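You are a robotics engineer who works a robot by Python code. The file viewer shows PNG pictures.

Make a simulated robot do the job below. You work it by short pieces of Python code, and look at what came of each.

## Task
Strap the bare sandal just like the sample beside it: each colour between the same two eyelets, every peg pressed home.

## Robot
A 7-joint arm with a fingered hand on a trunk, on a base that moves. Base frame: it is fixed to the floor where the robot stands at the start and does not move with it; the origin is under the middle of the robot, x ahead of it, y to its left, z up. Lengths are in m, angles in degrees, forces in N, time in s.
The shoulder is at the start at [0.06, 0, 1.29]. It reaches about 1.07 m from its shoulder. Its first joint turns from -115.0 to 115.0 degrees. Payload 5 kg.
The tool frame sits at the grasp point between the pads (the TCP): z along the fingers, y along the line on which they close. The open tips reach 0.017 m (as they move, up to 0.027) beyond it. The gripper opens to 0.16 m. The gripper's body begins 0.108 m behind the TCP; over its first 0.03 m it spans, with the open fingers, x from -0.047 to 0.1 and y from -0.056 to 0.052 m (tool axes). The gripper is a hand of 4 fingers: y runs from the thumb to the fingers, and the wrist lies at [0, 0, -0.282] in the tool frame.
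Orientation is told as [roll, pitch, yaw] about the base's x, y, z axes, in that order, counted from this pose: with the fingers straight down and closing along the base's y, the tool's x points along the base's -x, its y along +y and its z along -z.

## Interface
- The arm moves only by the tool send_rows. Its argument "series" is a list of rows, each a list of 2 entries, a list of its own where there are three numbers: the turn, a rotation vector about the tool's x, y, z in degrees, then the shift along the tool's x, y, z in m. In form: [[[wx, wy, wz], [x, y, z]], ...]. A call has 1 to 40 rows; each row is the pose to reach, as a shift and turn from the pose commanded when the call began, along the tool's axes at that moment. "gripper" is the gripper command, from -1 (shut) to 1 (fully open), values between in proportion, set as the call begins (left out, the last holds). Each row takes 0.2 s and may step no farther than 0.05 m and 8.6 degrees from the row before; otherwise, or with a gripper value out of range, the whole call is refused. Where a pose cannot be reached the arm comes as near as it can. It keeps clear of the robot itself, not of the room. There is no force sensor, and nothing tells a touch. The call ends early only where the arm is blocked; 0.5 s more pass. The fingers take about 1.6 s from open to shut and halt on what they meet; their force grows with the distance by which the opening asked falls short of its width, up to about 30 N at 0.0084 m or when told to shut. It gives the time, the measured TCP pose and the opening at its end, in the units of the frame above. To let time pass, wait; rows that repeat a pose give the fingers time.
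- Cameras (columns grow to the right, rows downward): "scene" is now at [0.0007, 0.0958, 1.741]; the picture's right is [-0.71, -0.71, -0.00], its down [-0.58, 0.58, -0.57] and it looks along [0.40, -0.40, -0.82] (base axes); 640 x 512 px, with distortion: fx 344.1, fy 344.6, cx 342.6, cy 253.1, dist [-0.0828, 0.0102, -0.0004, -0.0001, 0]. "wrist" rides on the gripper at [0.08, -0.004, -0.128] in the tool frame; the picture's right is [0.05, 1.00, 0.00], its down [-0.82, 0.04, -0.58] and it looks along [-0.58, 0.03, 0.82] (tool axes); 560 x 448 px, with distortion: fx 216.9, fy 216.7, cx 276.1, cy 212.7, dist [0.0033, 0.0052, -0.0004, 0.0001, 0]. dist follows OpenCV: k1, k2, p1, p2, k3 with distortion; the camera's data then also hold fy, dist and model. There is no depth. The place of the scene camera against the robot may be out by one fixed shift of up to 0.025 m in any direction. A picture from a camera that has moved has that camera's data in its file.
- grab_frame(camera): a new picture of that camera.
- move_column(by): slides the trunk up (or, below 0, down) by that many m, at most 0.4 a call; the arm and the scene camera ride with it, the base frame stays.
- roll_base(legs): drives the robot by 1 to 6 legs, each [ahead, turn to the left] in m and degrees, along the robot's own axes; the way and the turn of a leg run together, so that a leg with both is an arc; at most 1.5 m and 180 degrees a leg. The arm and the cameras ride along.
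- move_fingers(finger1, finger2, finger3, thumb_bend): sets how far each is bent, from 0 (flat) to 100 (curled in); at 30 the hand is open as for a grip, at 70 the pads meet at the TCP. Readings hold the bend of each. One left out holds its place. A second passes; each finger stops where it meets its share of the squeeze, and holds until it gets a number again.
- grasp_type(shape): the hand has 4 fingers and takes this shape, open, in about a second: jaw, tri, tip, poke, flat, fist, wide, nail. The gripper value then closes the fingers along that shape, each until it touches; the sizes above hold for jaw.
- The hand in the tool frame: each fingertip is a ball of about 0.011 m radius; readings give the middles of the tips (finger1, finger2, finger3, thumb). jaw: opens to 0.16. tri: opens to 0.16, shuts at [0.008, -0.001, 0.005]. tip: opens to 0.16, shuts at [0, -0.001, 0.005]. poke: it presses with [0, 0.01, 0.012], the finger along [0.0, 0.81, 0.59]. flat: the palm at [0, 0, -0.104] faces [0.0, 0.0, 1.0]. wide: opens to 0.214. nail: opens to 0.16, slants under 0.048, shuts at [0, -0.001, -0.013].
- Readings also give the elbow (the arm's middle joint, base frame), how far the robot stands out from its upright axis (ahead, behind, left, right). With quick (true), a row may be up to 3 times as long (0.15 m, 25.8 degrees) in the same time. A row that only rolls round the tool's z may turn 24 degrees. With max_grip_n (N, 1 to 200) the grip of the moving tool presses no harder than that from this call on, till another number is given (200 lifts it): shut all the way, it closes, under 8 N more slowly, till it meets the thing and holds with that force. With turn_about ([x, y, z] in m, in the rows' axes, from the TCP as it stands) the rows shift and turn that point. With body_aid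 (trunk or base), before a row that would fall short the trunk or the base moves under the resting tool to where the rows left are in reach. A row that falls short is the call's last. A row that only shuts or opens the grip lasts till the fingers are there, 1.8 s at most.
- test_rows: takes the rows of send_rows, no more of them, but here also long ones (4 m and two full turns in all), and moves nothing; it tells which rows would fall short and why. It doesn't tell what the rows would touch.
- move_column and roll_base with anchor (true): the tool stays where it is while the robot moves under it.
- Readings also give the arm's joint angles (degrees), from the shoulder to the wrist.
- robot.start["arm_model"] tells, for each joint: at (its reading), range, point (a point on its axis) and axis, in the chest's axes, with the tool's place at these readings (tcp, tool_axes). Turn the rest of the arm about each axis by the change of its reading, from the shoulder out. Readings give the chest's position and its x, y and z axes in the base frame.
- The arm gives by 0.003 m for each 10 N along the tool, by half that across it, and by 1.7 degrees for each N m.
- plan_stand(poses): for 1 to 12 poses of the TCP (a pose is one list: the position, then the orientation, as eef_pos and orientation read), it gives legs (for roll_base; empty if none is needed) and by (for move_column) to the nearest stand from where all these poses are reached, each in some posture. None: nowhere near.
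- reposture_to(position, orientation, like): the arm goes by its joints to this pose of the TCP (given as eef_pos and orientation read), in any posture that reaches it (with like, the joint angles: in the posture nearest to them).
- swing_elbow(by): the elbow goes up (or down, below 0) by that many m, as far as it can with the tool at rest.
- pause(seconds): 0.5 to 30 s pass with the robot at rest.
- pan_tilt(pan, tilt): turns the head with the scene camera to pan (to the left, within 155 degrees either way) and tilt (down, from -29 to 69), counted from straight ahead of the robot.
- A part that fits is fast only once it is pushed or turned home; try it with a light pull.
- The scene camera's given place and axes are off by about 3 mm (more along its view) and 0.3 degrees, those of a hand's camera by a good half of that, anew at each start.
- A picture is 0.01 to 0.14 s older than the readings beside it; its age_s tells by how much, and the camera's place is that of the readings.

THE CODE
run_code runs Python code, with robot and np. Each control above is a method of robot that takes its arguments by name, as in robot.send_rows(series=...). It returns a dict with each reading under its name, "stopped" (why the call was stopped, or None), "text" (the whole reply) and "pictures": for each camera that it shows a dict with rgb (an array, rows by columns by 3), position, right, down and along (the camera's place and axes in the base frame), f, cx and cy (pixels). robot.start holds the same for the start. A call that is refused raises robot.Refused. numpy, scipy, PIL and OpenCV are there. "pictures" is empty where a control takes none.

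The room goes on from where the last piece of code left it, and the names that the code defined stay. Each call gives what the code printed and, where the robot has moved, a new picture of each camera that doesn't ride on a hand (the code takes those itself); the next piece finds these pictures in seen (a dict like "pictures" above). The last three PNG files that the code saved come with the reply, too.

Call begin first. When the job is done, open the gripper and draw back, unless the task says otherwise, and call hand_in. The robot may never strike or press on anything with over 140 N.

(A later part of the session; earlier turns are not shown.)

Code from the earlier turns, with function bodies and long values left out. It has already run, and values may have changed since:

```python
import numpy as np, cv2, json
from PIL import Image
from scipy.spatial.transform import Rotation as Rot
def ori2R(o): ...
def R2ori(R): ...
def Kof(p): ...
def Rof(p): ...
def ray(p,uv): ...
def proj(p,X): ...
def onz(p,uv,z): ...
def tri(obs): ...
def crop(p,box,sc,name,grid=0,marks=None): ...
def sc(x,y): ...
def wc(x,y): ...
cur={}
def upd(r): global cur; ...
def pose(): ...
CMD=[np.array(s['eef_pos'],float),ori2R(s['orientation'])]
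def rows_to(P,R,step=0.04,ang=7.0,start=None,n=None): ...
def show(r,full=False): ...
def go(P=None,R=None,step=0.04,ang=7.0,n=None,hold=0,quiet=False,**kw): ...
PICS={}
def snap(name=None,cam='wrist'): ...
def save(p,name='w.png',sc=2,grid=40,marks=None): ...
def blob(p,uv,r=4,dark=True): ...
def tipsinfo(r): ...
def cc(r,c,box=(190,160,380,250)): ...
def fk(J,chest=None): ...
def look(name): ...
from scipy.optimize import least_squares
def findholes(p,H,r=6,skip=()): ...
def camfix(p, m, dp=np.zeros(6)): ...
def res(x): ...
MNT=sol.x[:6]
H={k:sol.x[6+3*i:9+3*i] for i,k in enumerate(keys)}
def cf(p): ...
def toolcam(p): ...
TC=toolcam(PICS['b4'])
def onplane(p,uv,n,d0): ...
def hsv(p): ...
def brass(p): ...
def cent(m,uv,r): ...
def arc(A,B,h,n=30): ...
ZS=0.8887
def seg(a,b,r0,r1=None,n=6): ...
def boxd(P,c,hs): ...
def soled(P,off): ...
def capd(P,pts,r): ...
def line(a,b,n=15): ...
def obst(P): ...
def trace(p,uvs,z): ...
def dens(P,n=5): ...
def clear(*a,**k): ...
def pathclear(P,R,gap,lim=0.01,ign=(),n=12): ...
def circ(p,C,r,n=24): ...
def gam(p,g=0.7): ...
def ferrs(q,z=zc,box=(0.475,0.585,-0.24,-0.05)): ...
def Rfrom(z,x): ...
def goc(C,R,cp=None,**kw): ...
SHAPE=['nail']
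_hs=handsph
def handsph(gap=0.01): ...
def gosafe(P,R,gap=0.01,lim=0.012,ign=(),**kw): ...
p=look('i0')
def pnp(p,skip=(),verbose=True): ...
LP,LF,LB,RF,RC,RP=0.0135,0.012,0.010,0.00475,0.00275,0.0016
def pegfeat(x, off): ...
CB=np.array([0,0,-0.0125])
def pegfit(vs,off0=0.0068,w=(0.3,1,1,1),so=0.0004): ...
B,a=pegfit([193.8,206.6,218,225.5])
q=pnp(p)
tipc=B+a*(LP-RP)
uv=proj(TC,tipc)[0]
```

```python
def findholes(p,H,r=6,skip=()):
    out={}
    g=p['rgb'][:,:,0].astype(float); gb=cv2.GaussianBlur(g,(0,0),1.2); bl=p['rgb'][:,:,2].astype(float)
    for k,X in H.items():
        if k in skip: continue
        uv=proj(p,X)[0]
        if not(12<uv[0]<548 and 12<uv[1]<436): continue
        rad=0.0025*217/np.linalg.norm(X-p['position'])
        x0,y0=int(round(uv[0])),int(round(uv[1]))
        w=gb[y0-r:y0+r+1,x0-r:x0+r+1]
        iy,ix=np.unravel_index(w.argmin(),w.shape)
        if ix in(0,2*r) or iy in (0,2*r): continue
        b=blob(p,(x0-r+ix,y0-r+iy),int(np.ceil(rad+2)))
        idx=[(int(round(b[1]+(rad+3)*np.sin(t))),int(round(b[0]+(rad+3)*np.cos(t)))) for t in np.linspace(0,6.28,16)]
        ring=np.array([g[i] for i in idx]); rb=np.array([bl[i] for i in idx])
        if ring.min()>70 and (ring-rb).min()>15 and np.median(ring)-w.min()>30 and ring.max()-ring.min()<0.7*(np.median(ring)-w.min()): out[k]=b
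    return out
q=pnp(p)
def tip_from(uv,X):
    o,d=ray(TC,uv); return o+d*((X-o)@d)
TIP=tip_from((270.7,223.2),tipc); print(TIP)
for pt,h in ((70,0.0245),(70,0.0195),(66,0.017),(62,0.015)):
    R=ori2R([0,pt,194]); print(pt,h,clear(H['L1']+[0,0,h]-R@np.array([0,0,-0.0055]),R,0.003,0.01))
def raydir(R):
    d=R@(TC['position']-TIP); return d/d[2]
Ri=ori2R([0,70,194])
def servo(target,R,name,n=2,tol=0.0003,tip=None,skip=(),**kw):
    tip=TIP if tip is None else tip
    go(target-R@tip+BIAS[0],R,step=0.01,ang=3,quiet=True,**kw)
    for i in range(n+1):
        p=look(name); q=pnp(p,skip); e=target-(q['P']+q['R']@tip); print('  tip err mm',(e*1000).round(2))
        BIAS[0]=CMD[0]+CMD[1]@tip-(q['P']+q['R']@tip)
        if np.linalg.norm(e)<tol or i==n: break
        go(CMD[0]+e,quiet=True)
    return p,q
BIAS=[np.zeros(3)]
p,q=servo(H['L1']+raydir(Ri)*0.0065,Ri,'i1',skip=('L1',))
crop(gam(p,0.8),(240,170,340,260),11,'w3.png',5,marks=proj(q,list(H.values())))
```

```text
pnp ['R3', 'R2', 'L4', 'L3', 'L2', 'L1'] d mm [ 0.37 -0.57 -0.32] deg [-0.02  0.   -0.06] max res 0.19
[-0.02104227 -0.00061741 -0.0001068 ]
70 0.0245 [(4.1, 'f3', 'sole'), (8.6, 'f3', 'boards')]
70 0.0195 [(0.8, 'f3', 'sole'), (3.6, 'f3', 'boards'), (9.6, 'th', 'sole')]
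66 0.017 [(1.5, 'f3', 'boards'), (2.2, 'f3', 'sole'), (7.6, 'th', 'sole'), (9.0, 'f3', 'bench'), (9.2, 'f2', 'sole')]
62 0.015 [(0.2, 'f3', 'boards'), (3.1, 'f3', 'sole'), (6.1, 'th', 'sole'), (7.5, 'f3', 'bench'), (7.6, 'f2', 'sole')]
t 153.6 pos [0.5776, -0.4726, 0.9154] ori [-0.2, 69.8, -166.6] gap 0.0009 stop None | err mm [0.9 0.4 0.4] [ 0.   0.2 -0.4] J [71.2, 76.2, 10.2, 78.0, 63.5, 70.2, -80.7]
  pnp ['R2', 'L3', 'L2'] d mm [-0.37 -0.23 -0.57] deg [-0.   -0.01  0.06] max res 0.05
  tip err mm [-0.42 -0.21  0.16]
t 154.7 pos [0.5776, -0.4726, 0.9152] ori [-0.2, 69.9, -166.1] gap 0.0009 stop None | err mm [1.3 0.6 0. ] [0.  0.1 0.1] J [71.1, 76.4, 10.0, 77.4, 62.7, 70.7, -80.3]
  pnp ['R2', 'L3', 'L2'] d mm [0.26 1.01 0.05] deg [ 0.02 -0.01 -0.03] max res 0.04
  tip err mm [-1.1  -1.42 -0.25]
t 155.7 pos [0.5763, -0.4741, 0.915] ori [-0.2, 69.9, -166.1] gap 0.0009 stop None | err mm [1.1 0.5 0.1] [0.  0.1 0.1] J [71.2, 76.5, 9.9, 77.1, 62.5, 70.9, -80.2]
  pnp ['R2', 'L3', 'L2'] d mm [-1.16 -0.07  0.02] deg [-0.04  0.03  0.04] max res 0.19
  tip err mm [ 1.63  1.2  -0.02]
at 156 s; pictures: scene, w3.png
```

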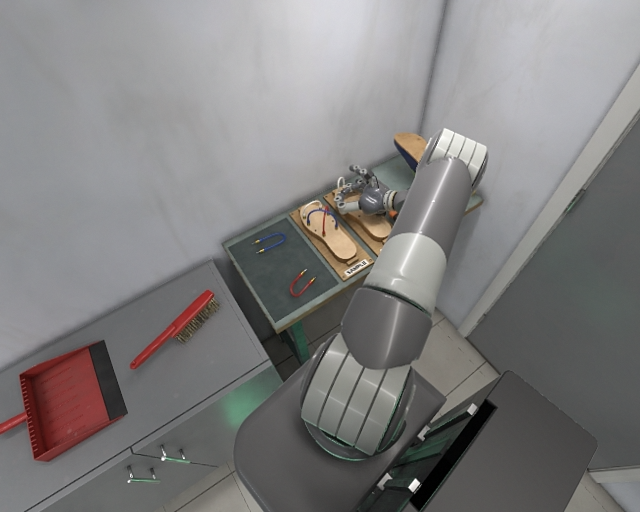

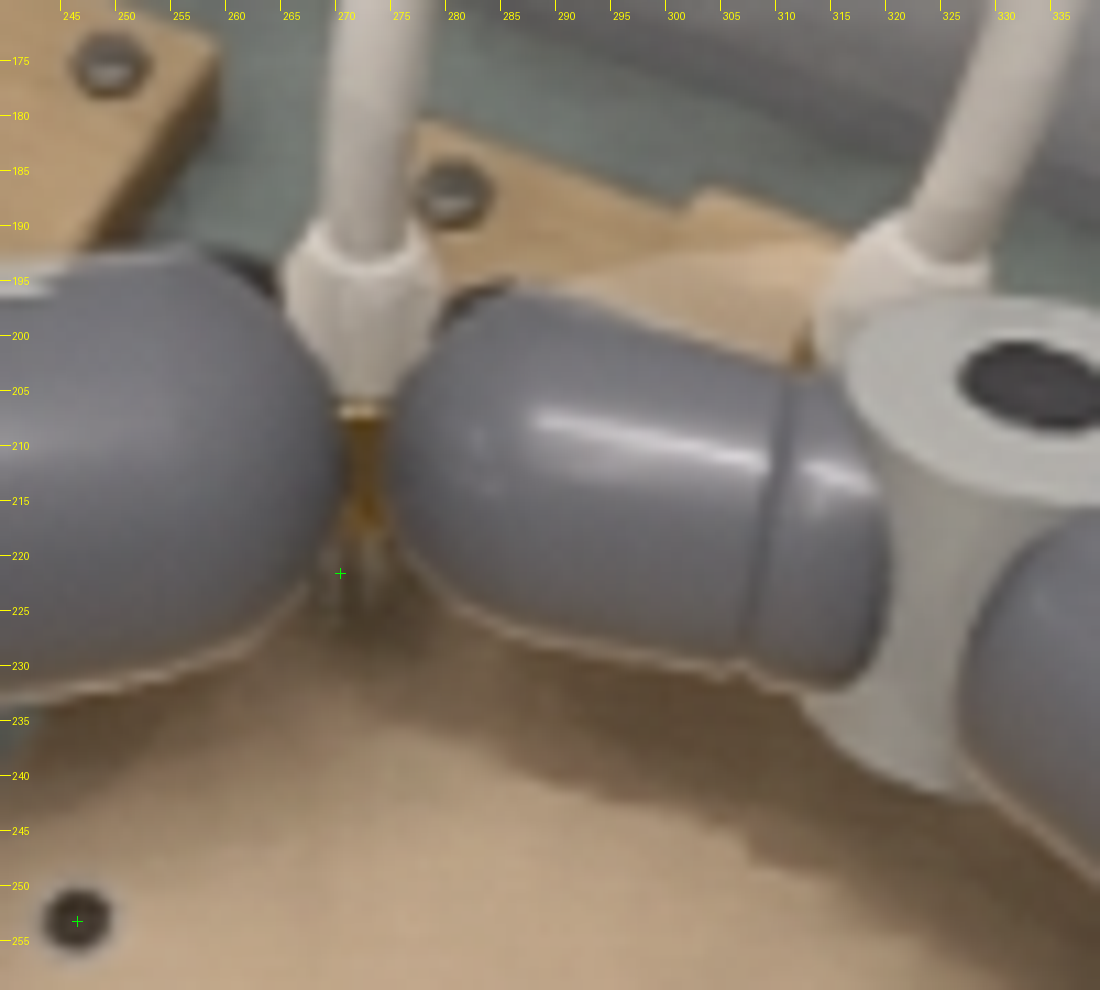

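```python
def meas(tag):
    p=snap(); q=pnp(p,('L1',),verbose=False); ob=findholes(cf(p),H,4,('L1',))
    t=q['P']+q['R']@TIP; tm=p['tcp'][0]+p['tcp'][1]@TIP; tc=CMD[0]+CMD[1]@TIP
    print(tag,'vis',((t-H['L1'])*1000).round(2),'read',((tm-H['L1'])*1000).round(2),'cmd',((tc-H['L1'])*1000).round(2),{k:v.round(2).tolist() for k,v in ob.items()},p['age_s'])
    return p
go(CMD[0]+[0,0,0.003],quiet=True); upd(robot.pause(seconds=0.6))
for i in range(3): meas('rest')
for i in range(2):
    upd(robot.pause(seconds=1)); meas('pause')
for i in range(3):
    go(quiet=True); upd(robot.pause(seconds=0.6)); meas('null')
for d in ([.0005,0,0],[.0005,0,0],[0,.0005,0],[0,.0005,0],[-.0005,0,0],[0,-.0005,0]):
    go(CMD[0]+d,quiet=True); upd(robot.pause(seconds=0.6)); p=meas(str(d))
save(p)
```

```text
rest vis [-5.47 -3.37  8.45] read [-5.54 -2.75  9.3 ] cmd [-5.5  -2.57  9.42] {'R3': [325.54, 346.98], 'R2': [344.56, 300.37], 'L3': [229.56, 299.81], 'L2': [246.48, 254.82]} 0.052
rest vis [-5.47 -3.38  8.45] read [-5.54 -2.75  9.3 ] cmd [-5.5  -2.57  9.42] {'R3': [325.56, 346.98], 'R2': [344.56, 300.37], 'L3': [229.55, 299.81], 'L2': [246.49, 254.82]} 0.052
rest vis [-5.47 -3.38  8.44] read [-5.54 -2.75  9.3 ] cmd [-5.5  -2.57  9.42] {'R3': [325.56, 346.98], 'R2': [344.57, 300.36], 'L3': [229.55, 299.81], 'L2': [246.48, 254.81]} 0.052
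pause vis [-5.45 -3.33  8.43] read [-5.54 -2.75  9.3 ] cmd [-5.5  -2.57  9.42] {'R3': [325.64, 347.01], 'R2': [344.63, 300.39], 'L3': [229.6, 299.84], 'L2': [246.53, 254.84]} 0.05
pause vis [-5.46 -3.33  8.4 ] read [-5.54 -2.75  9.3 ] cmd [-5.5  -2.57  9.42] {'R3': [325.65, 347.01], 'R2': [344.66, 300.36], 'L3': [229.6, 299.82], 'L2': [246.54, 254.82]} 0.048
null vis [-5.48 -3.34  8.44] read [-5.54 -2.75  9.3 ] cmd [-5.5  -2.57  9.42] {'R3': [325.63, 347.0], 'R2': [344.62, 300.35], 'L3': [229.6, 299.79], 'L2': [246.53, 254.82]} 0.047
null vis [-5.47 -3.34  8.41] read [-5.54 -2.75  9.3 ] cmd [-5.5  -2.57  9.42] {'R3': [325.64, 347.0], 'R2': [344.65, 300.34], 'L3': [229.6, 299.8], 'L2': [246.53, 254.81]} 0.045
null vis [-5.47 -3.34  8.43] read [-5.54 -2.75  9.3 ] cmd [-5.5  -2.57  9.42] {'R3': [325.62, 347.0], 'R2': [344.63, 300.36], 'L3': [229.59, 299.81], 'L2': [246.54, 254.82]} 0.044
[0.0005, 0, 0] vis [-5.47 -3.34  8.44] read [-5.54 -2.75  9.3 ] cmd [-5.   -2.57  9.42] {'R3': [325.62, 347.0], 'R2': [344.62, 300.34], 'L3': [229.59, 299.81], 'L2': [246.53, 254.83]} 0.042
[0.0005, 0, 0] vis [-2.49 -3.3   8.45] read [-2.84 -3.15  9.1 ] cmd [-4.5  -2.57  9.42] {'R2': [344.36, 302.59], 'L3': [228.5, 301.99], 'L2': [245.63, 256.5]} 0.04
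[0, 0.0005, 0] vis [-3.63 -1.16  9.92] read [-3.34 -1.55  9.  ] cmd [-4.5  -2.07  9.42] {'R2': [345.16, 301.82], 'L3': [229.53, 301.17], 'L2': [246.55, 255.84]} 0.039
[0, 0.0005, 0] vis [-3.64 -1.14  9.86] read [-3.34 -1.55  9.  ] cmd [-4.5  -1.57  9.42] {'R2': [345.25, 301.81], 'L3': [229.56, 301.14], 'L2': [246.59, 255.83]} 0.037
[-0.0005, 0, 0] vis [-4.55 -3.14  7.79] read [-4.24 -2.65  8.4 ] cmd [-5.   -1.57  9.42] {'R2': [346.17, 300.96], 'L3': [230.58, 300.27], 'L2': [247.55, 255.12]} 0.035
[0, -0.0005, 0] vis [-4.56 -3.12  7.88] read [-4.24 -2.65  8.4 ] cmd [-5.   -2.07  9.42] {'R2': [346.21, 300.94], 'L3': [230.62, 300.26], 'L2': [247.56, 255.11]} 0.034
at 168 s; pictures: scene, w.png
```

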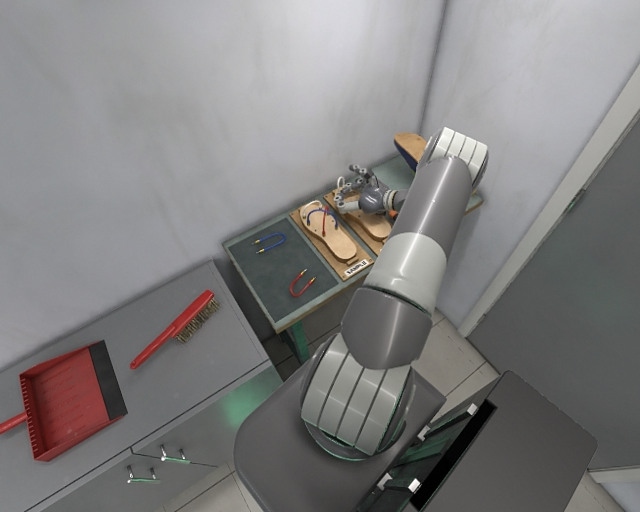

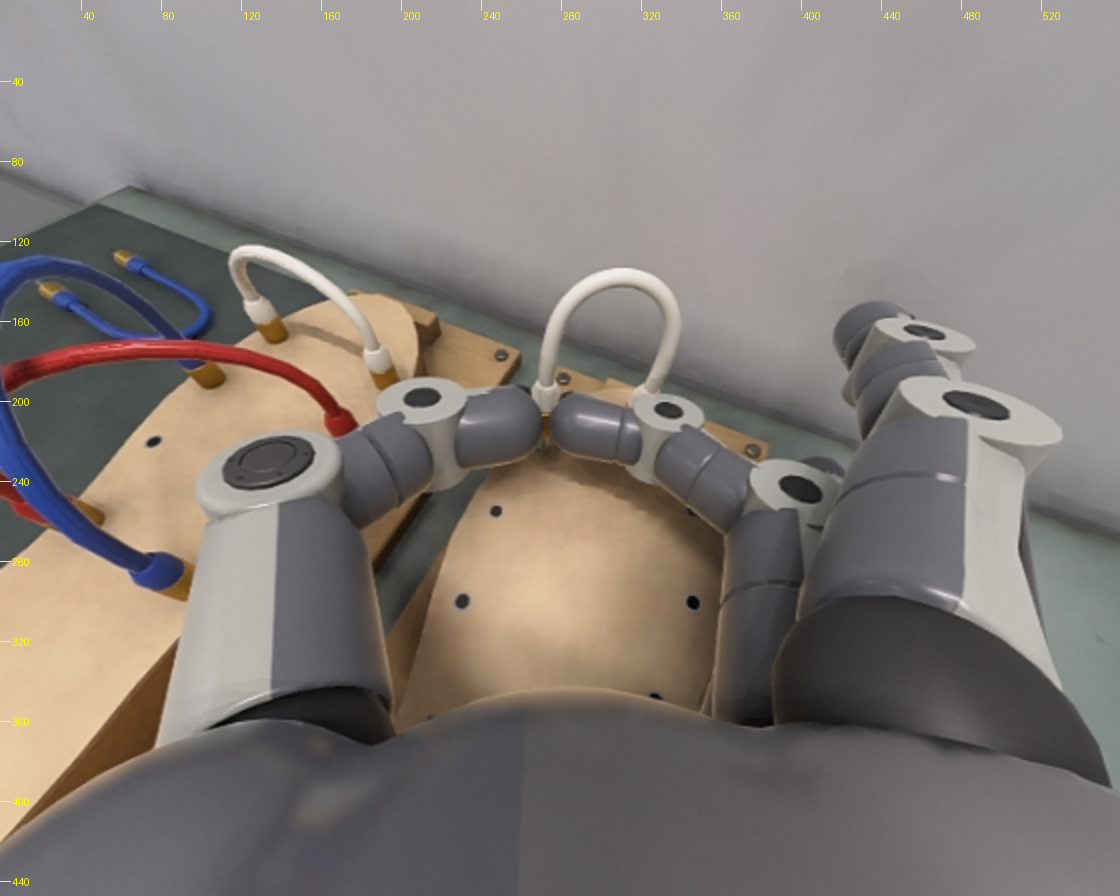

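```python
BI=np.array([0.00075,0,-0.00035])
def tipto(T,R,name=None,tip=None,hole='L1',box=(250,180,300,245),sc=9,**kw):
    tip=TIP if tip is None else tip
    go(np.array(T)-R@tip-BI,R,quiet=True,**kw)
    upd(robot.pause(seconds=0.5)); p=snap(name); q=pnp(p,(hole,),verbose=False)
    t=q['P']+q['R']@tip; tc=CMD[0]+CMD[1]@tip
    o=q['position']; hit=o+(t-o)*(ZS-o[2])/(t[2]-o[2])
    print('t',cur['time'],'tip-hole vis',((t-H[hole])*1000).round(1),'cmd',((tc-H[hole])*1000).round(1),'ray miss',((hit-H[hole])[:2]*1000).round(1),'ori',cur['orientation'],'gap',cur['finger_gap'])
    return crop(gam(p,0.6),box,sc,None,5,marks=proj(q,H[hole])),q,t
i1,q,t=tipto(H['L1']+raydir(Ri)*0.004,Ri,'j1')
i2,q,t=tipto(H['L1']+[0,0,0.001],Ri,'j2')
Image.fromarray(np.hstack([i1,i2])).save('w3.png')
```

```text
t 168.7 tip-hole vis [-4.2  0.2  3.8] cmd [-3.2 -0.6  4.3] ray miss [-1.9  0.8] ori [-0.2, 69.9, -166.1] gap 0.0009
t 170.1 tip-hole vis [-1.7  0.4 -1. ] cmd [-0.8  0.   1.3] ray miss [-2.2  0.2] ori [-0.2, 69.9, -166.1] gap 0.0
at 170 s; pictures: scene, w3.png
```

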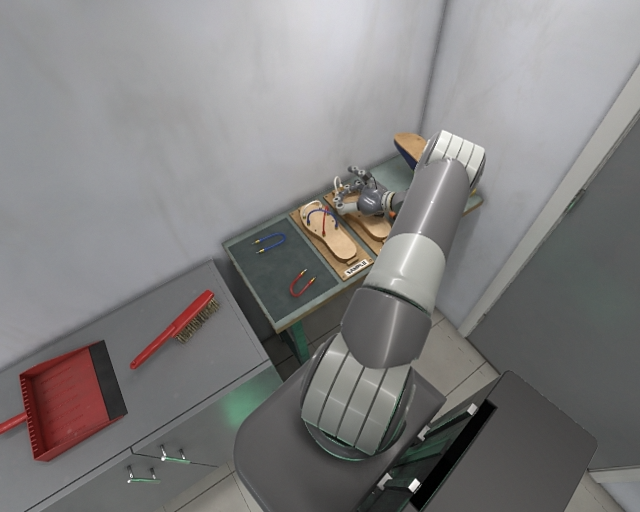

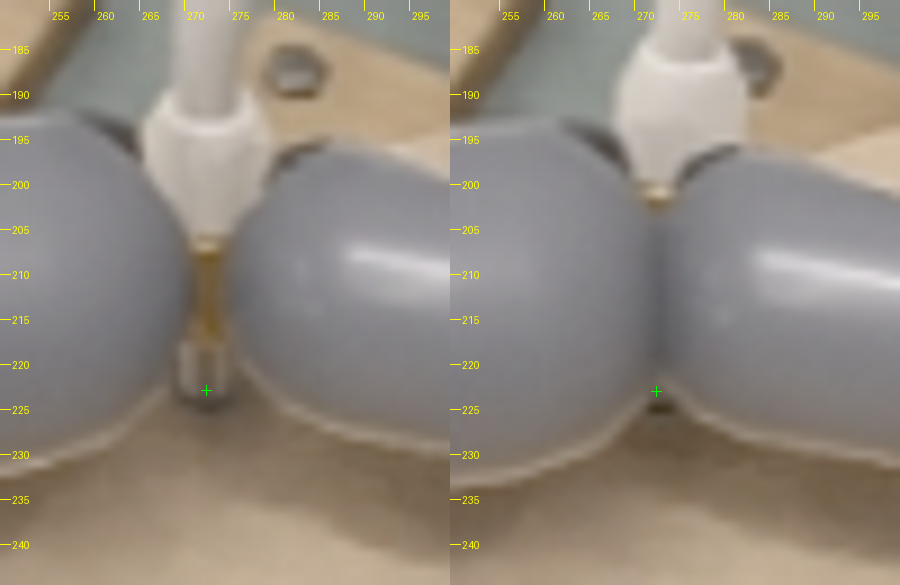

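```python
p=snap('j3'); crop(gam(p,0.8),(200,100,380,280),6,'w2.png',10)
sc_=robot.grab_frame(camera='scene')['pictures']['scene']; crop(sc_,(300,150,400,230),11,'w3.png',10)
for n in ['b3','b4','b5','c2','c3','d1','i0','i1','j1','j2','j3']:
    t=toolcam(PICS[n]); print(n,(t['position']*1000).round(1),t['along'].round(4),t['right'].round(4))
```

```text
b3 [  79.2   -2.  -128.4] [-0.5725  0.0287  0.8194] [0.0523 0.9986 0.0015]
b4 [  79.    -1.6 -129. ] [-0.5733  0.0287  0.8188] [5.110e-02 9.987e-01 8.000e-04]
b5 [  79.    -0.9 -129. ] [-0.5712  0.0268  0.8204] [0.053  0.9986 0.0043]
c2 [  78.9   -4.6 -128.9] [-0.5758  0.0294  0.8171] [0.0526 0.9986 0.0012]
c3 [  79.1   -5.2 -128.6] [-0.5732  0.0295  0.8189] [0.0529 0.9986 0.001 ]
d1 [  78.7   -6.  -127.6] [-0.574   0.0301  0.8183] [ 5.200e-02  9.986e-01 -2.000e-04]
i0 [  79.7   -3.  -130.1] [-0.5738  0.0281  0.8185] [0.0521 0.9986 0.0022]
i1 [  79.6   -2.1 -128.8] [-0.5743  0.0286  0.8182] [5.030e-02 9.987e-01 4.000e-04]
j1 [  80.5   -2.1 -128.2] [-0.5758  0.0304  0.817 ] [5.310e-02 9.986e-01 3.000e-04]
j2 [  81.9   -2.2 -129.2] [-0.5758  0.0284  0.8171] [0.0524 0.9986 0.0022]
j3 [  81.9   -2.2 -129.2] [-0.5758  0.0284  0.8171] [0.0524 0.9986 0.0022]
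at 170 s; pictures: w2.png, w3.png
```

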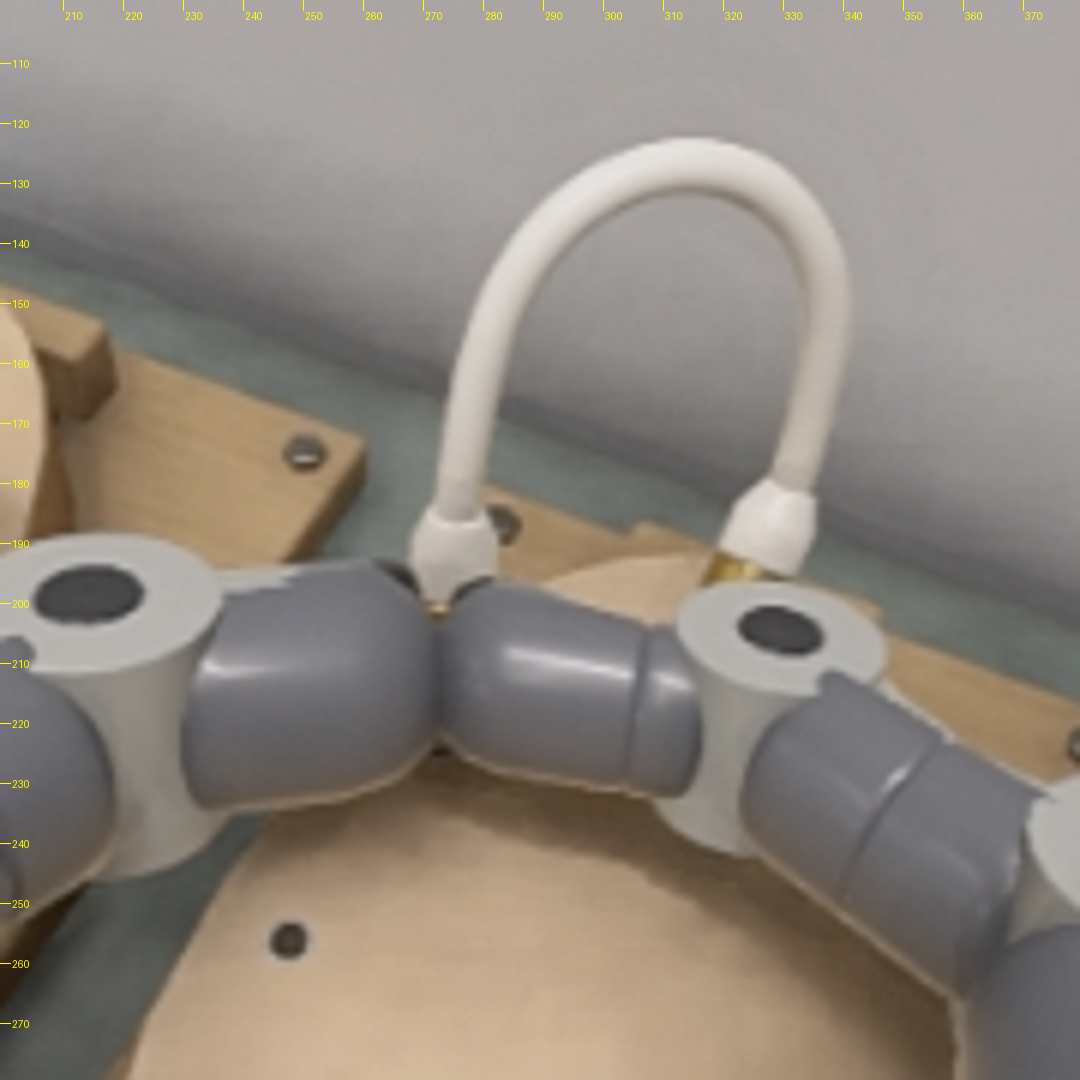

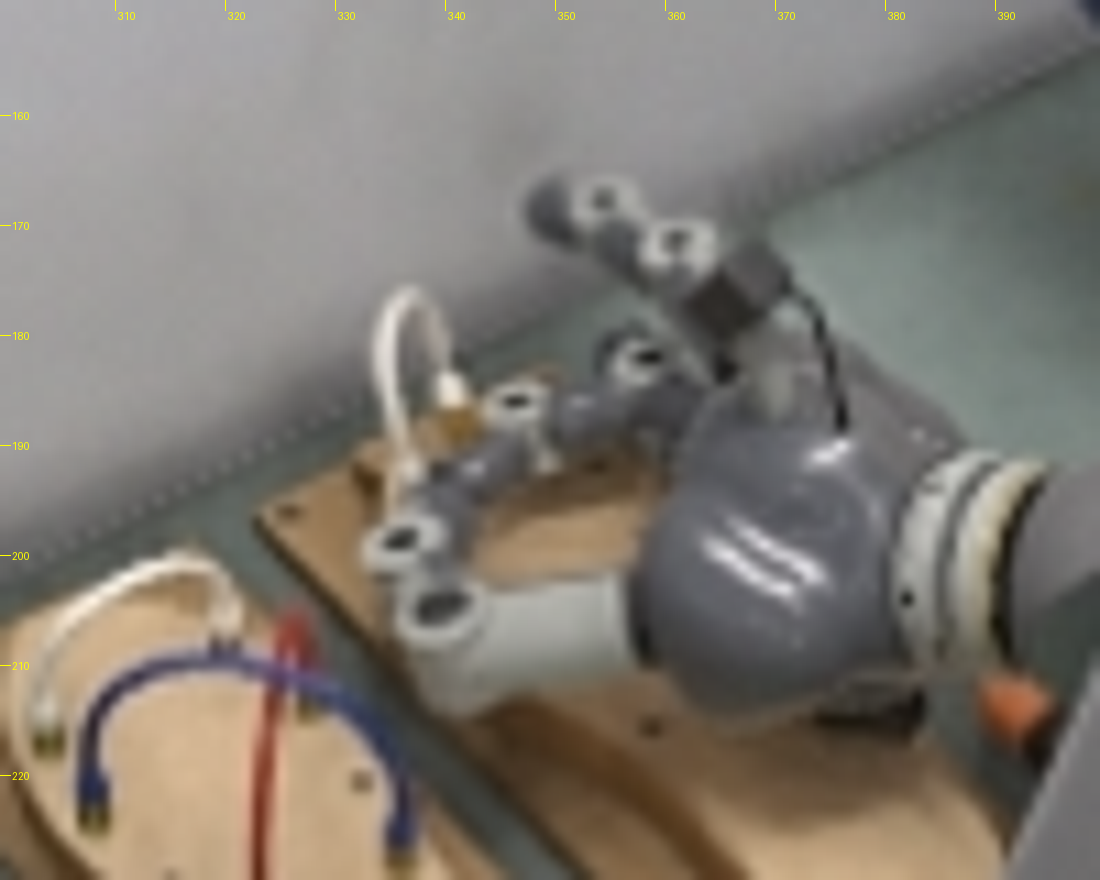

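```python
tcs=[toolcam(PICS[n]) for n in PICS if n[0] in 'bcdehij' and 'tcp' in PICS[n]]
TC=dict(TC); TC['position']=np.mean([t['position'] for t in tcs],0)
for k in('right','down','along'): TC[k]=np.mean([t[k] for t in tcs],0)
RTC=Rof(TC); print(len(tcs),TC['position'],np.std([t['position'] for t in tcs],0))
def pnp(p,skip=(),verbose=True):
    # prior: mean of commanded and read tool pose
    P0=(p['tcp'][0]+p['cmd'][0])/2 if np.linalg.norm(p['tcp'][0]-p['cmd'][0])<0.002 else p['tcp'][0]
    Rp=p['tcp'][1]
    def mk(x):
        P=P0+x[3:]; R=Rot.from_rotvec(x[:3]).as_matrix()@Rp; q=dict(p)
        q['position']=P+R@TC['position']; q['right'],q['down'],q['along']=(R@RTC).T; q['P']=P;q['R']=R; return q
    ob=findholes(mk(np.zeros(6)),H,4,skip)
    def rs(x):
        q=mk(x); return np.concatenate([(proj(q,H[k])[0]-uv)/0.12 for k,uv in ob.items()]+[x[:3]/0.0025,x[3:]/0.0006])
    sol=least_squares(rs,np.zeros(6),x_scale=0.001,loss='soft_l1'); x=sol.x
    if verbose: print('  pnp',list(ob),'d mm',(x[3:]*1000).round(2),'deg',np.degrees(x[:3]).round(2),'max res',np.abs(sol.fun[:-6]*0.12).max().round(2) if ob else None)
    return mk(x)
B,a=pegfit([193.8,206.6,218,225.5]); TIP=tip_from((270.7,223.2),B+a*(LP-RP))
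for n in('i1','j1','j2'):
    q=pnp(PICS[n],('L1',)); print(n,((q['P']+q['R']@TIP-H['L1'])*1000).round(2),((q['P']-PICS[n]['cmd'][0])*1000).round(2))
go(CMD[0]-CMD[1][:,2]*0.004,step=0.002); p1=look('k0')
go(CMD[0]-CMD[1][:,2]*0.026,step=0.005); p2=look('k1')
Image.fromarray(np.hstack([crop(gam(x,0.8),(240,100,360,260),5.5,None,10,marks=proj(pnp(x,('L1',)),H['L1'])) for x in(p1,p2)])).save('w2.png')
sc_=robot.grab_frame(camera='scene')['pictures']['scene']; crop(sc_,(300,150,400,230),11,'w3.png',10)
```

```text
31 [ 0.07956077 -0.00344384 -0.12859688] [0.00111523 0.00163112 0.00102024]
  pivot 14.3 s 10.7 off 6.8 res [-0.4 -0.   0.2 -0.1]
  pnp ['R2', 'L3', 'L2'] d mm [-0.52 -1.    0.09] deg [-0.06  0.05 -0.01] max res 0.14
i1 [-5.87 -1.66  7.43] [ 0.03 -0.75  0.13]
  pnp ['L3', 'L2'] d mm [-0.13 -0.73  0.08] deg [-0.01 -0.    0.04] max res 0.03
j1 [-3.82  0.57  5.07] [-0.24 -0.52 -0.16]
  pnp ['R2', 'L3', 'L2'] d mm [-0.63 -0.86  0.54] deg [-0.01  0.03 -0.05] max res 0.04
j2 [-1.8   0.95  2.09] [-0.66 -0.73 -0.14]
t 171.1 pos [0.5757, -0.4728, 0.9105] ori [-0.2, 69.9, -166.0] gap 0.0 stop None | err mm [-0.6  0.2 -0.7] [0.  0.1 0.2] J [71.2, 76.9, 10.1, 77.1, 62.7, 70.7, -80.5]
t 171.8 pos [0.5759, -0.4727, 0.9102] ori [-0.2, 69.9, -166.1] gap 0.0 stop None | err mm [-0.4  0.3 -1. ] [0.  0.1 0.1] J [71.1, 76.9, 10.1, 77.0, 62.6, 70.7, -80.5]
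t 173.3 pos [0.5529, -0.4767, 0.9198] ori [-0.1, 69.9, -166.0] gap 0.0 stop None | err mm [ 0.3  2.2 -0.3] [0.  0.1 0.1] J [73.2, 75.3, 9.5, 79.1, 60.9, 72.3, -81.5]
t 173.9 pos [0.553, -0.4767, 0.9196] ori [-0.2, 69.9, -166.1] gap 0.0 stop None | err mm [ 0.4  2.2 -0.5] [0.  0.1 0.1] J [73.2, 75.4, 9.5, 79.1, 60.9, 72.3, -81.4]
  pnp ['L3', 'L2'] d mm [-0.23 -0.79  0.22] deg [-0.01  0.01 -0.01] max res 0.05
  pnp ['L3'] d mm [-0.33 -2.67 -0.25] deg [-0.02 -0.    0.03] max res 0.01
at 174 s; pictures: scene, w2.png, w3.png
```

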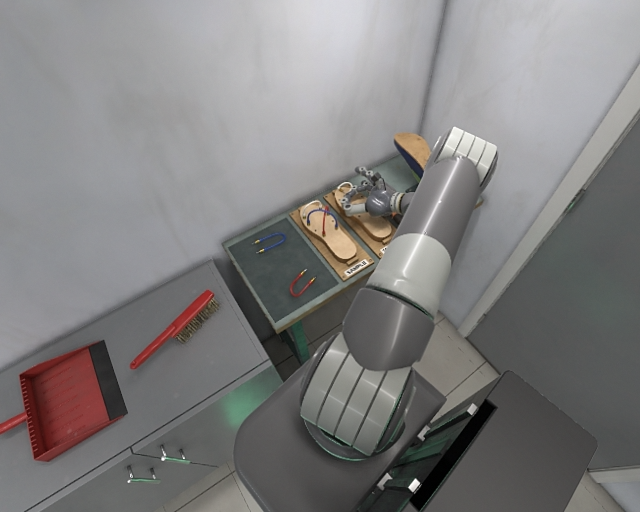

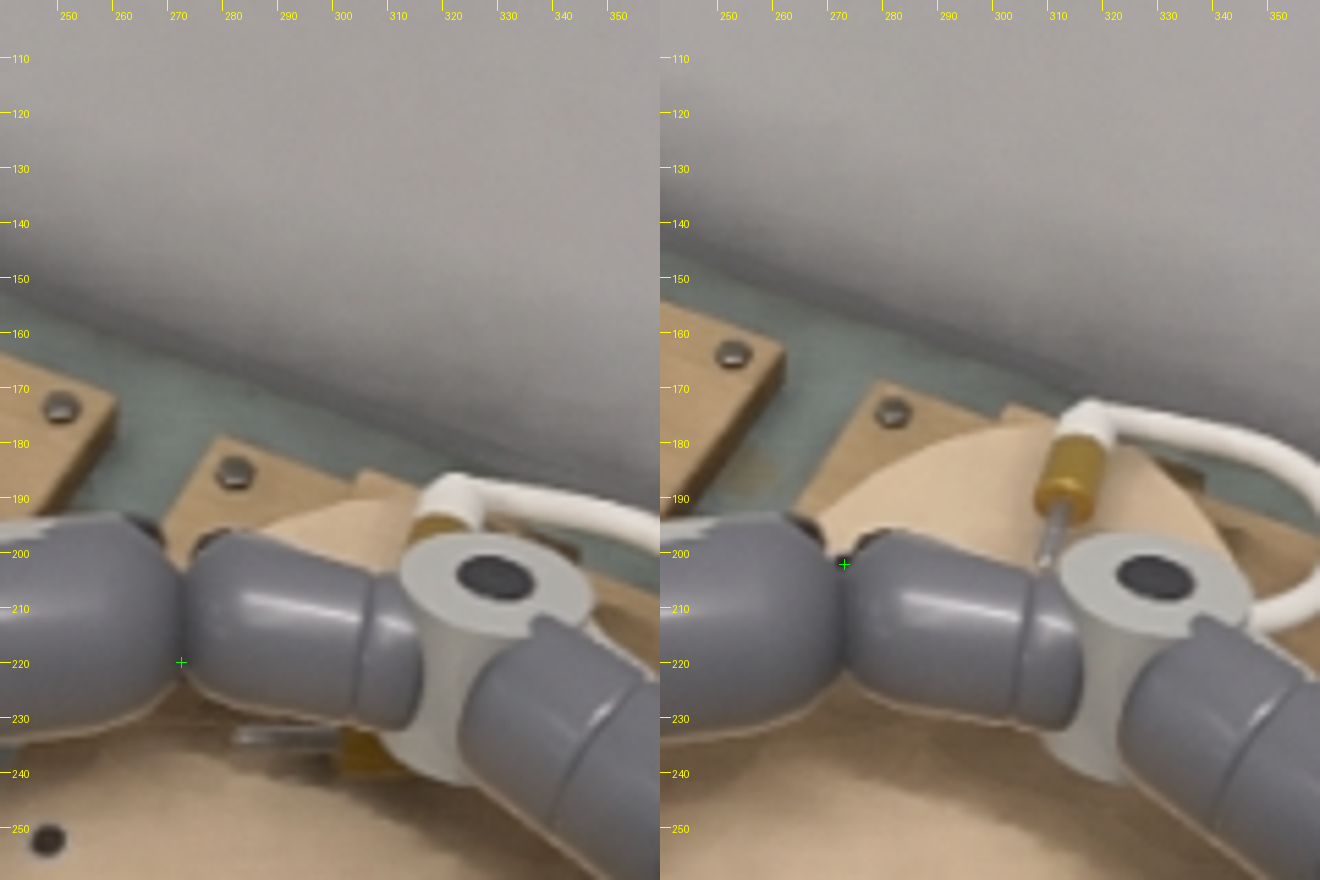

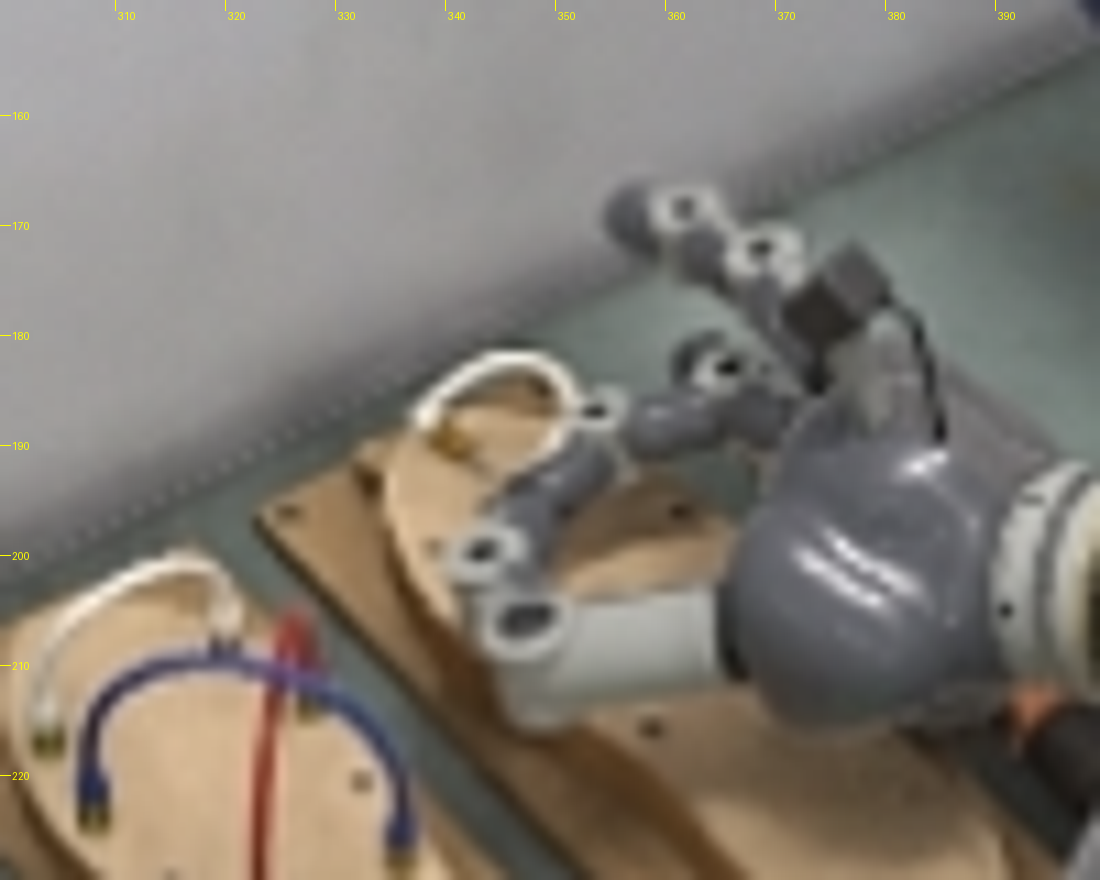

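```python
gosafe(CMD[0]+[0,0,0.05],CMD[1],0.003,lim=0.0,step=0.02)
gosafe([0.56,-0.50,0.96],[0,35,180],0.003,lim=0.005,gripper=-0.45,max_grip_n=200)
p1=snap('k2'); p2=look('k3')
Image.fromarray(np.hstack([crop(gam(x,0.8),(230,130,360,260),5,None,10) for x in(p1,p2)])).save('w2.png'); save(p2)
```

```text
t 174.9 pos [0.5524, -0.4786, 0.9698] ori [-0.1, 69.7, -166.2] gap 0.0 stop None | err mm [-0.2  0.3 -0.3] [-0.   0.3 -0.1] J [73.4, 68.8, 9.6, 83.9, 60.9, 72.3, -79.5]
t 177.3 pos [0.5613, -0.4988, 0.9594] ori [0.1, 34.9, -179.9] gap 0.0424 stop None | err mm [ 1.3  1.2 -0.6] [-0.1  0.1  0. ] J [48.9, 54.8, -9.6, 89.1, 61.9, 42.8, -35.5]
t 177.9 pos [0.5612, -0.4991, 0.9594] ori [0.1, 34.9, -179.8] gap 0.0424 stop None | err mm [ 1.2  0.9 -0.6] [-0.1  0.1  0.1] J [48.9, 54.8, -9.6, 89.1, 61.8, 42.8, -35.5]
at 178 s; pictures: scene, w2.png, w.png
```

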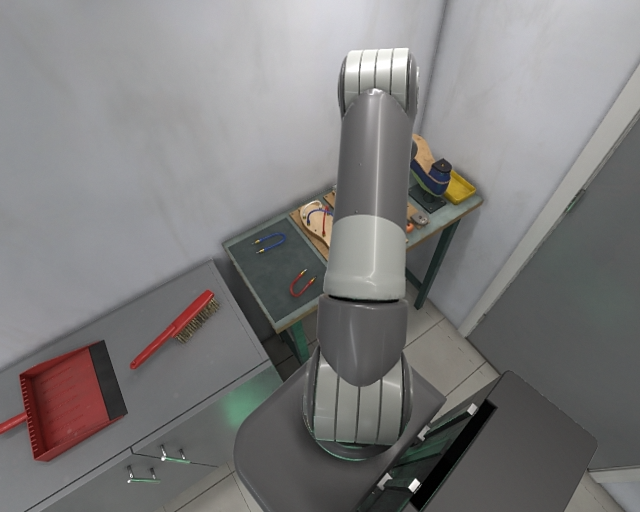

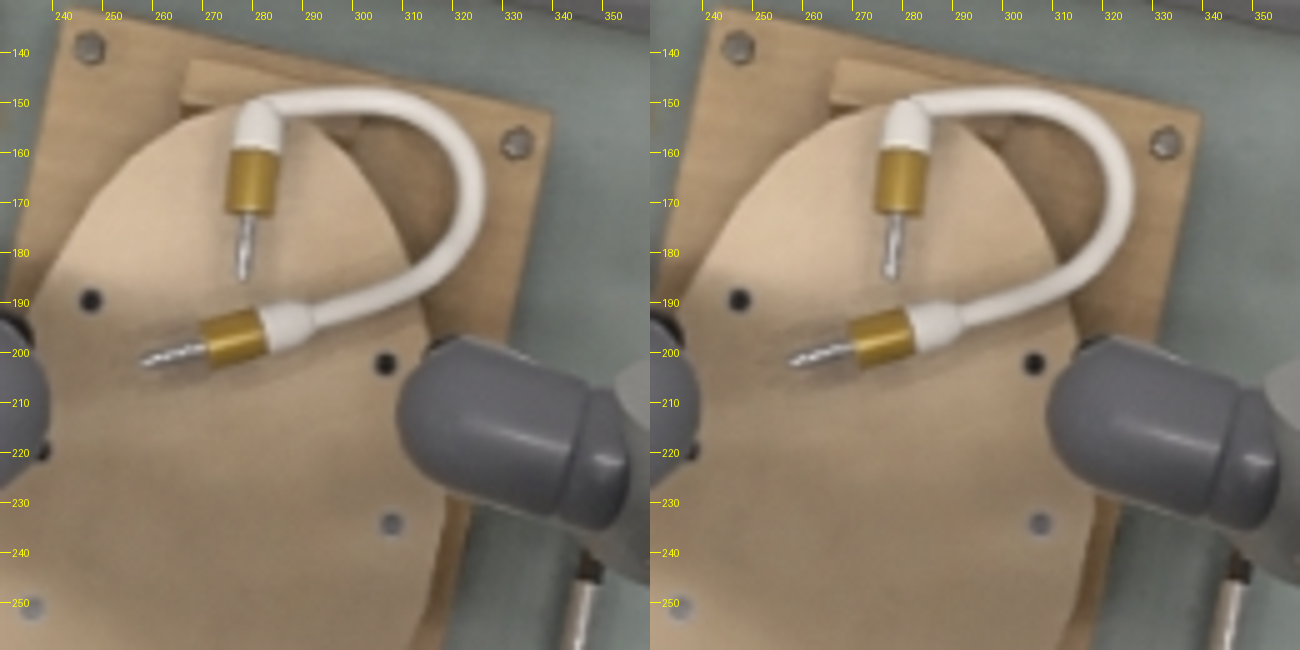

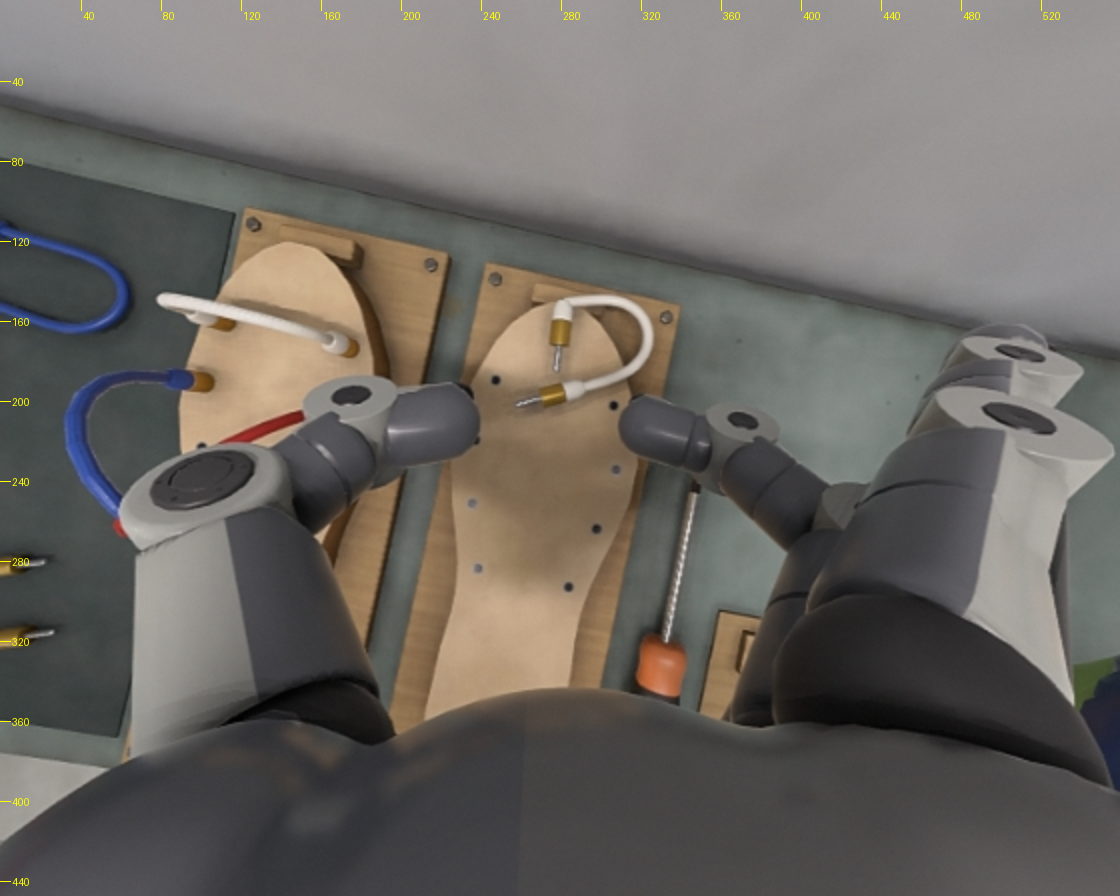

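```python
q=pnp(PICS['k3']); zp=ZS+0.00475
W={k:onz(q,uv,zp) for k,uv in dict(tip1=(257.5,202),fb1=(270,198.5),j1=(281.8,195.5),b1=(292,193.2),c1=(302,190.3),c2=(312,185),apex=(324,168),c3=(305,149),b2=(282,150),j2=(280.5,159.5),fb2=(279.3,172),tip2=(278,186)).items()}
for k,v in W.items(): print(k,v.round(4))
d=W['tip1']-W['b1']; print(np.degrees(np.arctan2(d[1],d[0])),np.linalg.norm(d),np.linalg.norm(W['tip1']-W['fb1']),np.linalg.norm(W['j1']-W['fb1']),np.linalg.norm(W['tip2']-W['fb2']),np.linalg.norm(W['j2']-W['fb2']))
go([0.53,-0.49,1.03],[0,15,150])
r=upd(robot.grasp_type(shape='tip')); SHAPE[0]='tip'
G=W['c1']-d/np.linalg.norm(d)*(-0.002); G[2]=ZS+0.0165
for yaw,pt in ((100,0),(100,10),(90,10)):
    print(yaw,pt,clear(G,[0,pt,yaw],0.0,0.03))
print(clear(G+[-0.09,0.02,0],[0,5,80],0.0,0.03))
```

```text
pnp ['R4', 'R3', 'R2', 'L4'] d mm [-0.36 -0.49  0.06] deg [-0.02  0.   -0.06] max res 0.22
tip1 [ 0.5612 -0.4841  0.8934]
fb1 [ 0.5653 -0.4964  0.8934]
j1 [ 0.5689 -0.5081  0.8934]
b1 [ 0.5717 -0.5183  0.8934]
c1 [ 0.5751 -0.5282  0.8934]
c2 [ 0.5809 -0.538   0.8934]
apex [ 0.5986 -0.5494  0.8934]
c3 [ 0.6167 -0.5293  0.8934]
b2 [ 0.6144 -0.5063  0.8934]
j2 [ 0.6048 -0.5052  0.8934]
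fb2 [ 0.5923 -0.5045  0.8934]
tip2 [ 0.5782 -0.5039  0.8934]
106.99017282045214 0.0356965998488901 0.012975958364794473 0.012210863304014276 0.014091246714687323 0.012578650171971
t 179.5 pos [0.5313, -0.4897, 1.0309] ori [0.2, 15.0, 149.8] gap 0.0429 stop None | err mm [1.3 0.3 0.9] [-0.2  0.1 -0.3] J [21.4, 50.5, -38.8, 89.6, 38.7, 50.0, 24.4]
100 0 [(-0.5, 'f2', 'sole'), (-0.5, 'th', 'sole'), (3.5, 'f3', 'sole'), (16.2, 'th', 'wall'), (20.2, 'wrist', 'wall'), (20.4, 'palm', 'wall'), (25.2, 'cam', 'wall'), (25.2, 'f2', 'boards'), (25.2, 'th', 'boards'), (26.5, 'f1', 'shaft'), (29.2, 'f3', 'boards')]
100 10 [(-1.7, 'f3', 'sole'), (-0.4, 'f2', 'sole'), (-0.4, 'th', 'sole'), (19.5, 'th', 'wall'), (24.0, 'f3', 'boards'), (25.3, 'f2', 'boards'), (25.3, 'th', 'boards'), (27.7, 'palm', 'wall')]
90 10 [(-1.7, 'f3', 'sole'), (-0.4, 'f2', 'sole'), (-0.4, 'th', 'sole'), (15.5, 'th', 'wall'), (24.0, 'f3', 'boards'), (24.7, 'f1', 'sole'), (25.3, 'f2', 'boards'), (25.3, 'th', 'boards'), (27.4, 'palm', 'wall'), (29.2, 'wrist', 'wall')]
[(-0.5, 'f2', 'sole'), (-0.5, 'th', 'sole'), (0.9, 'f3', 'sole'), (10.4, 'f1', 'sole'), (25.2, 'f2', 'boards'), (25.2, 'th', 'boards'), (26.6, 'f3', 'boards')]
at 180 s; pictures: scene
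```

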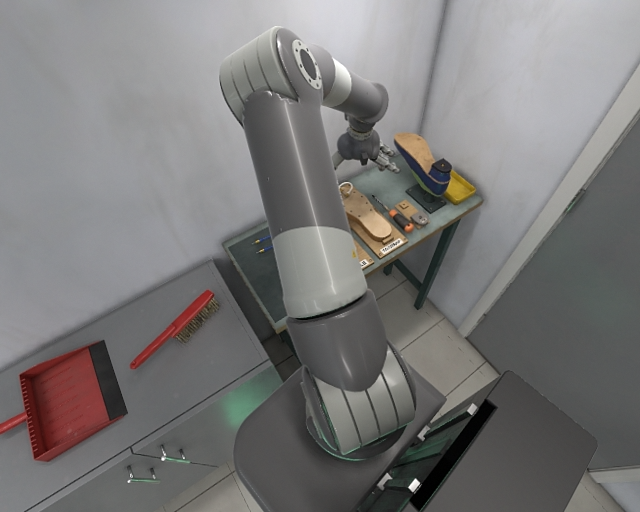

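```python
go([0.54,-0.51,1.0],[0,0,103],gripper=-0.985,hold=4); tipsinfo(cur)
G=W['c1']+d/np.linalg.norm(d)*0.002; G[2]=ZS+0.0168
gosafe(G+[0,0,0.015],[0,0,103],0.0,lim=0.01,step=0.02); tipsinfo(cur); p0=look('l0')
go(G,step=0.005); p1=snap('l1')
go(G+[-0.035,0.010,0],[0,0,93],step=0.005); p2=snap('l2')
go(G+[-0.07,0.022,0],[0,0,80],step=0.005); p3=snap('l3')
ims=[crop(gam(x,0.8),(200,130,360,270),3.6,None,10) for x in(p0,p1,p2,p3)]
Image.fromarray(np.vstack([np.hstack(ims[:2]),np.hstack(ims[2:])])).save('w2.png')
```

```text
t 184.0 pos [0.5383, -0.5101, 1.0] ori [0.1, 0.1, 103.2] gap 0.0751 stop None | err mm [-1.7 -0.1  0. ] [-0.1  0.1  0.2] J [21.6, 68.9, -51.6, 65.0, 28.9, 80.3, 72.5]
tip gap 0.0751 bend [1.0, 54.0, 1.0, 49.0] [[0.0299, 0.1256, -0.0151], [0.0001, 0.043, 0.0054], [-0.0294, 0.1241, -0.0147], [-0.0006, -0.0553, 0.0042]]
t 185.9 pos [0.5748, -0.5265, 0.9202] ori [0.2, 0.0, 103.2] gap 0.0189 stop None | err mm [ 0.3 -0.2 -0.3] [-0.   0.2  0.2] J [26.8, 80.3, -49.4, 49.5, 30.9, 80.1, 78.8]
tip gap 0.0189 bend [1.0, 68.0, 1.0, 63.0] [[0.0299, 0.1256, -0.0151], [-0.0007, 0.0152, 0.0062], [-0.0294, 0.1241, -0.0147], [0.0001, -0.0287, 0.0036]]
t 186.9 pos [0.5751, -0.5265, 0.9207] ori [0.1, 0.2, 103.2] gap 0.0 stop None | err mm [ 0.6 -0.2  0.2] [-0.2  0.1  0.2] J [26.7, 80.2, -49.4, 49.8, 31.1, 79.8, 78.8]
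t 188.2 pos [0.5753, -0.5273, 0.9072] ori [0.1, 0.2, 103.2] gap 0.0 stop None | err mm [ 0.8 -1.   1.7] [-0.2  0.1  0.2] J [27.2, 81.6, -49.0, 48.7, 31.6, 79.0, 79.4]
t 190.3 pos [0.5407, -0.516, 0.9056] ori [-0.1, 0.1, 92.9] gap 0.0 stop None | err mm [1.2 0.3 0.1] [-0.1 -0.1 -0.1] J [23.4, 78.0, -50.8, 61.2, 36.7, 75.0, 83.5]
t 192.5 pos [0.5044, -0.5039, 0.9082] ori [0.0, 0.0, 80.0] gap 0.0 stop None | err mm [-0.1  0.4  2.7] [0. 0. 0.] J [20.4, 75.4, -52.3, 71.6, 41.0, 71.9, 90.6]
at 193 s; pictures: scene, w2.png
```

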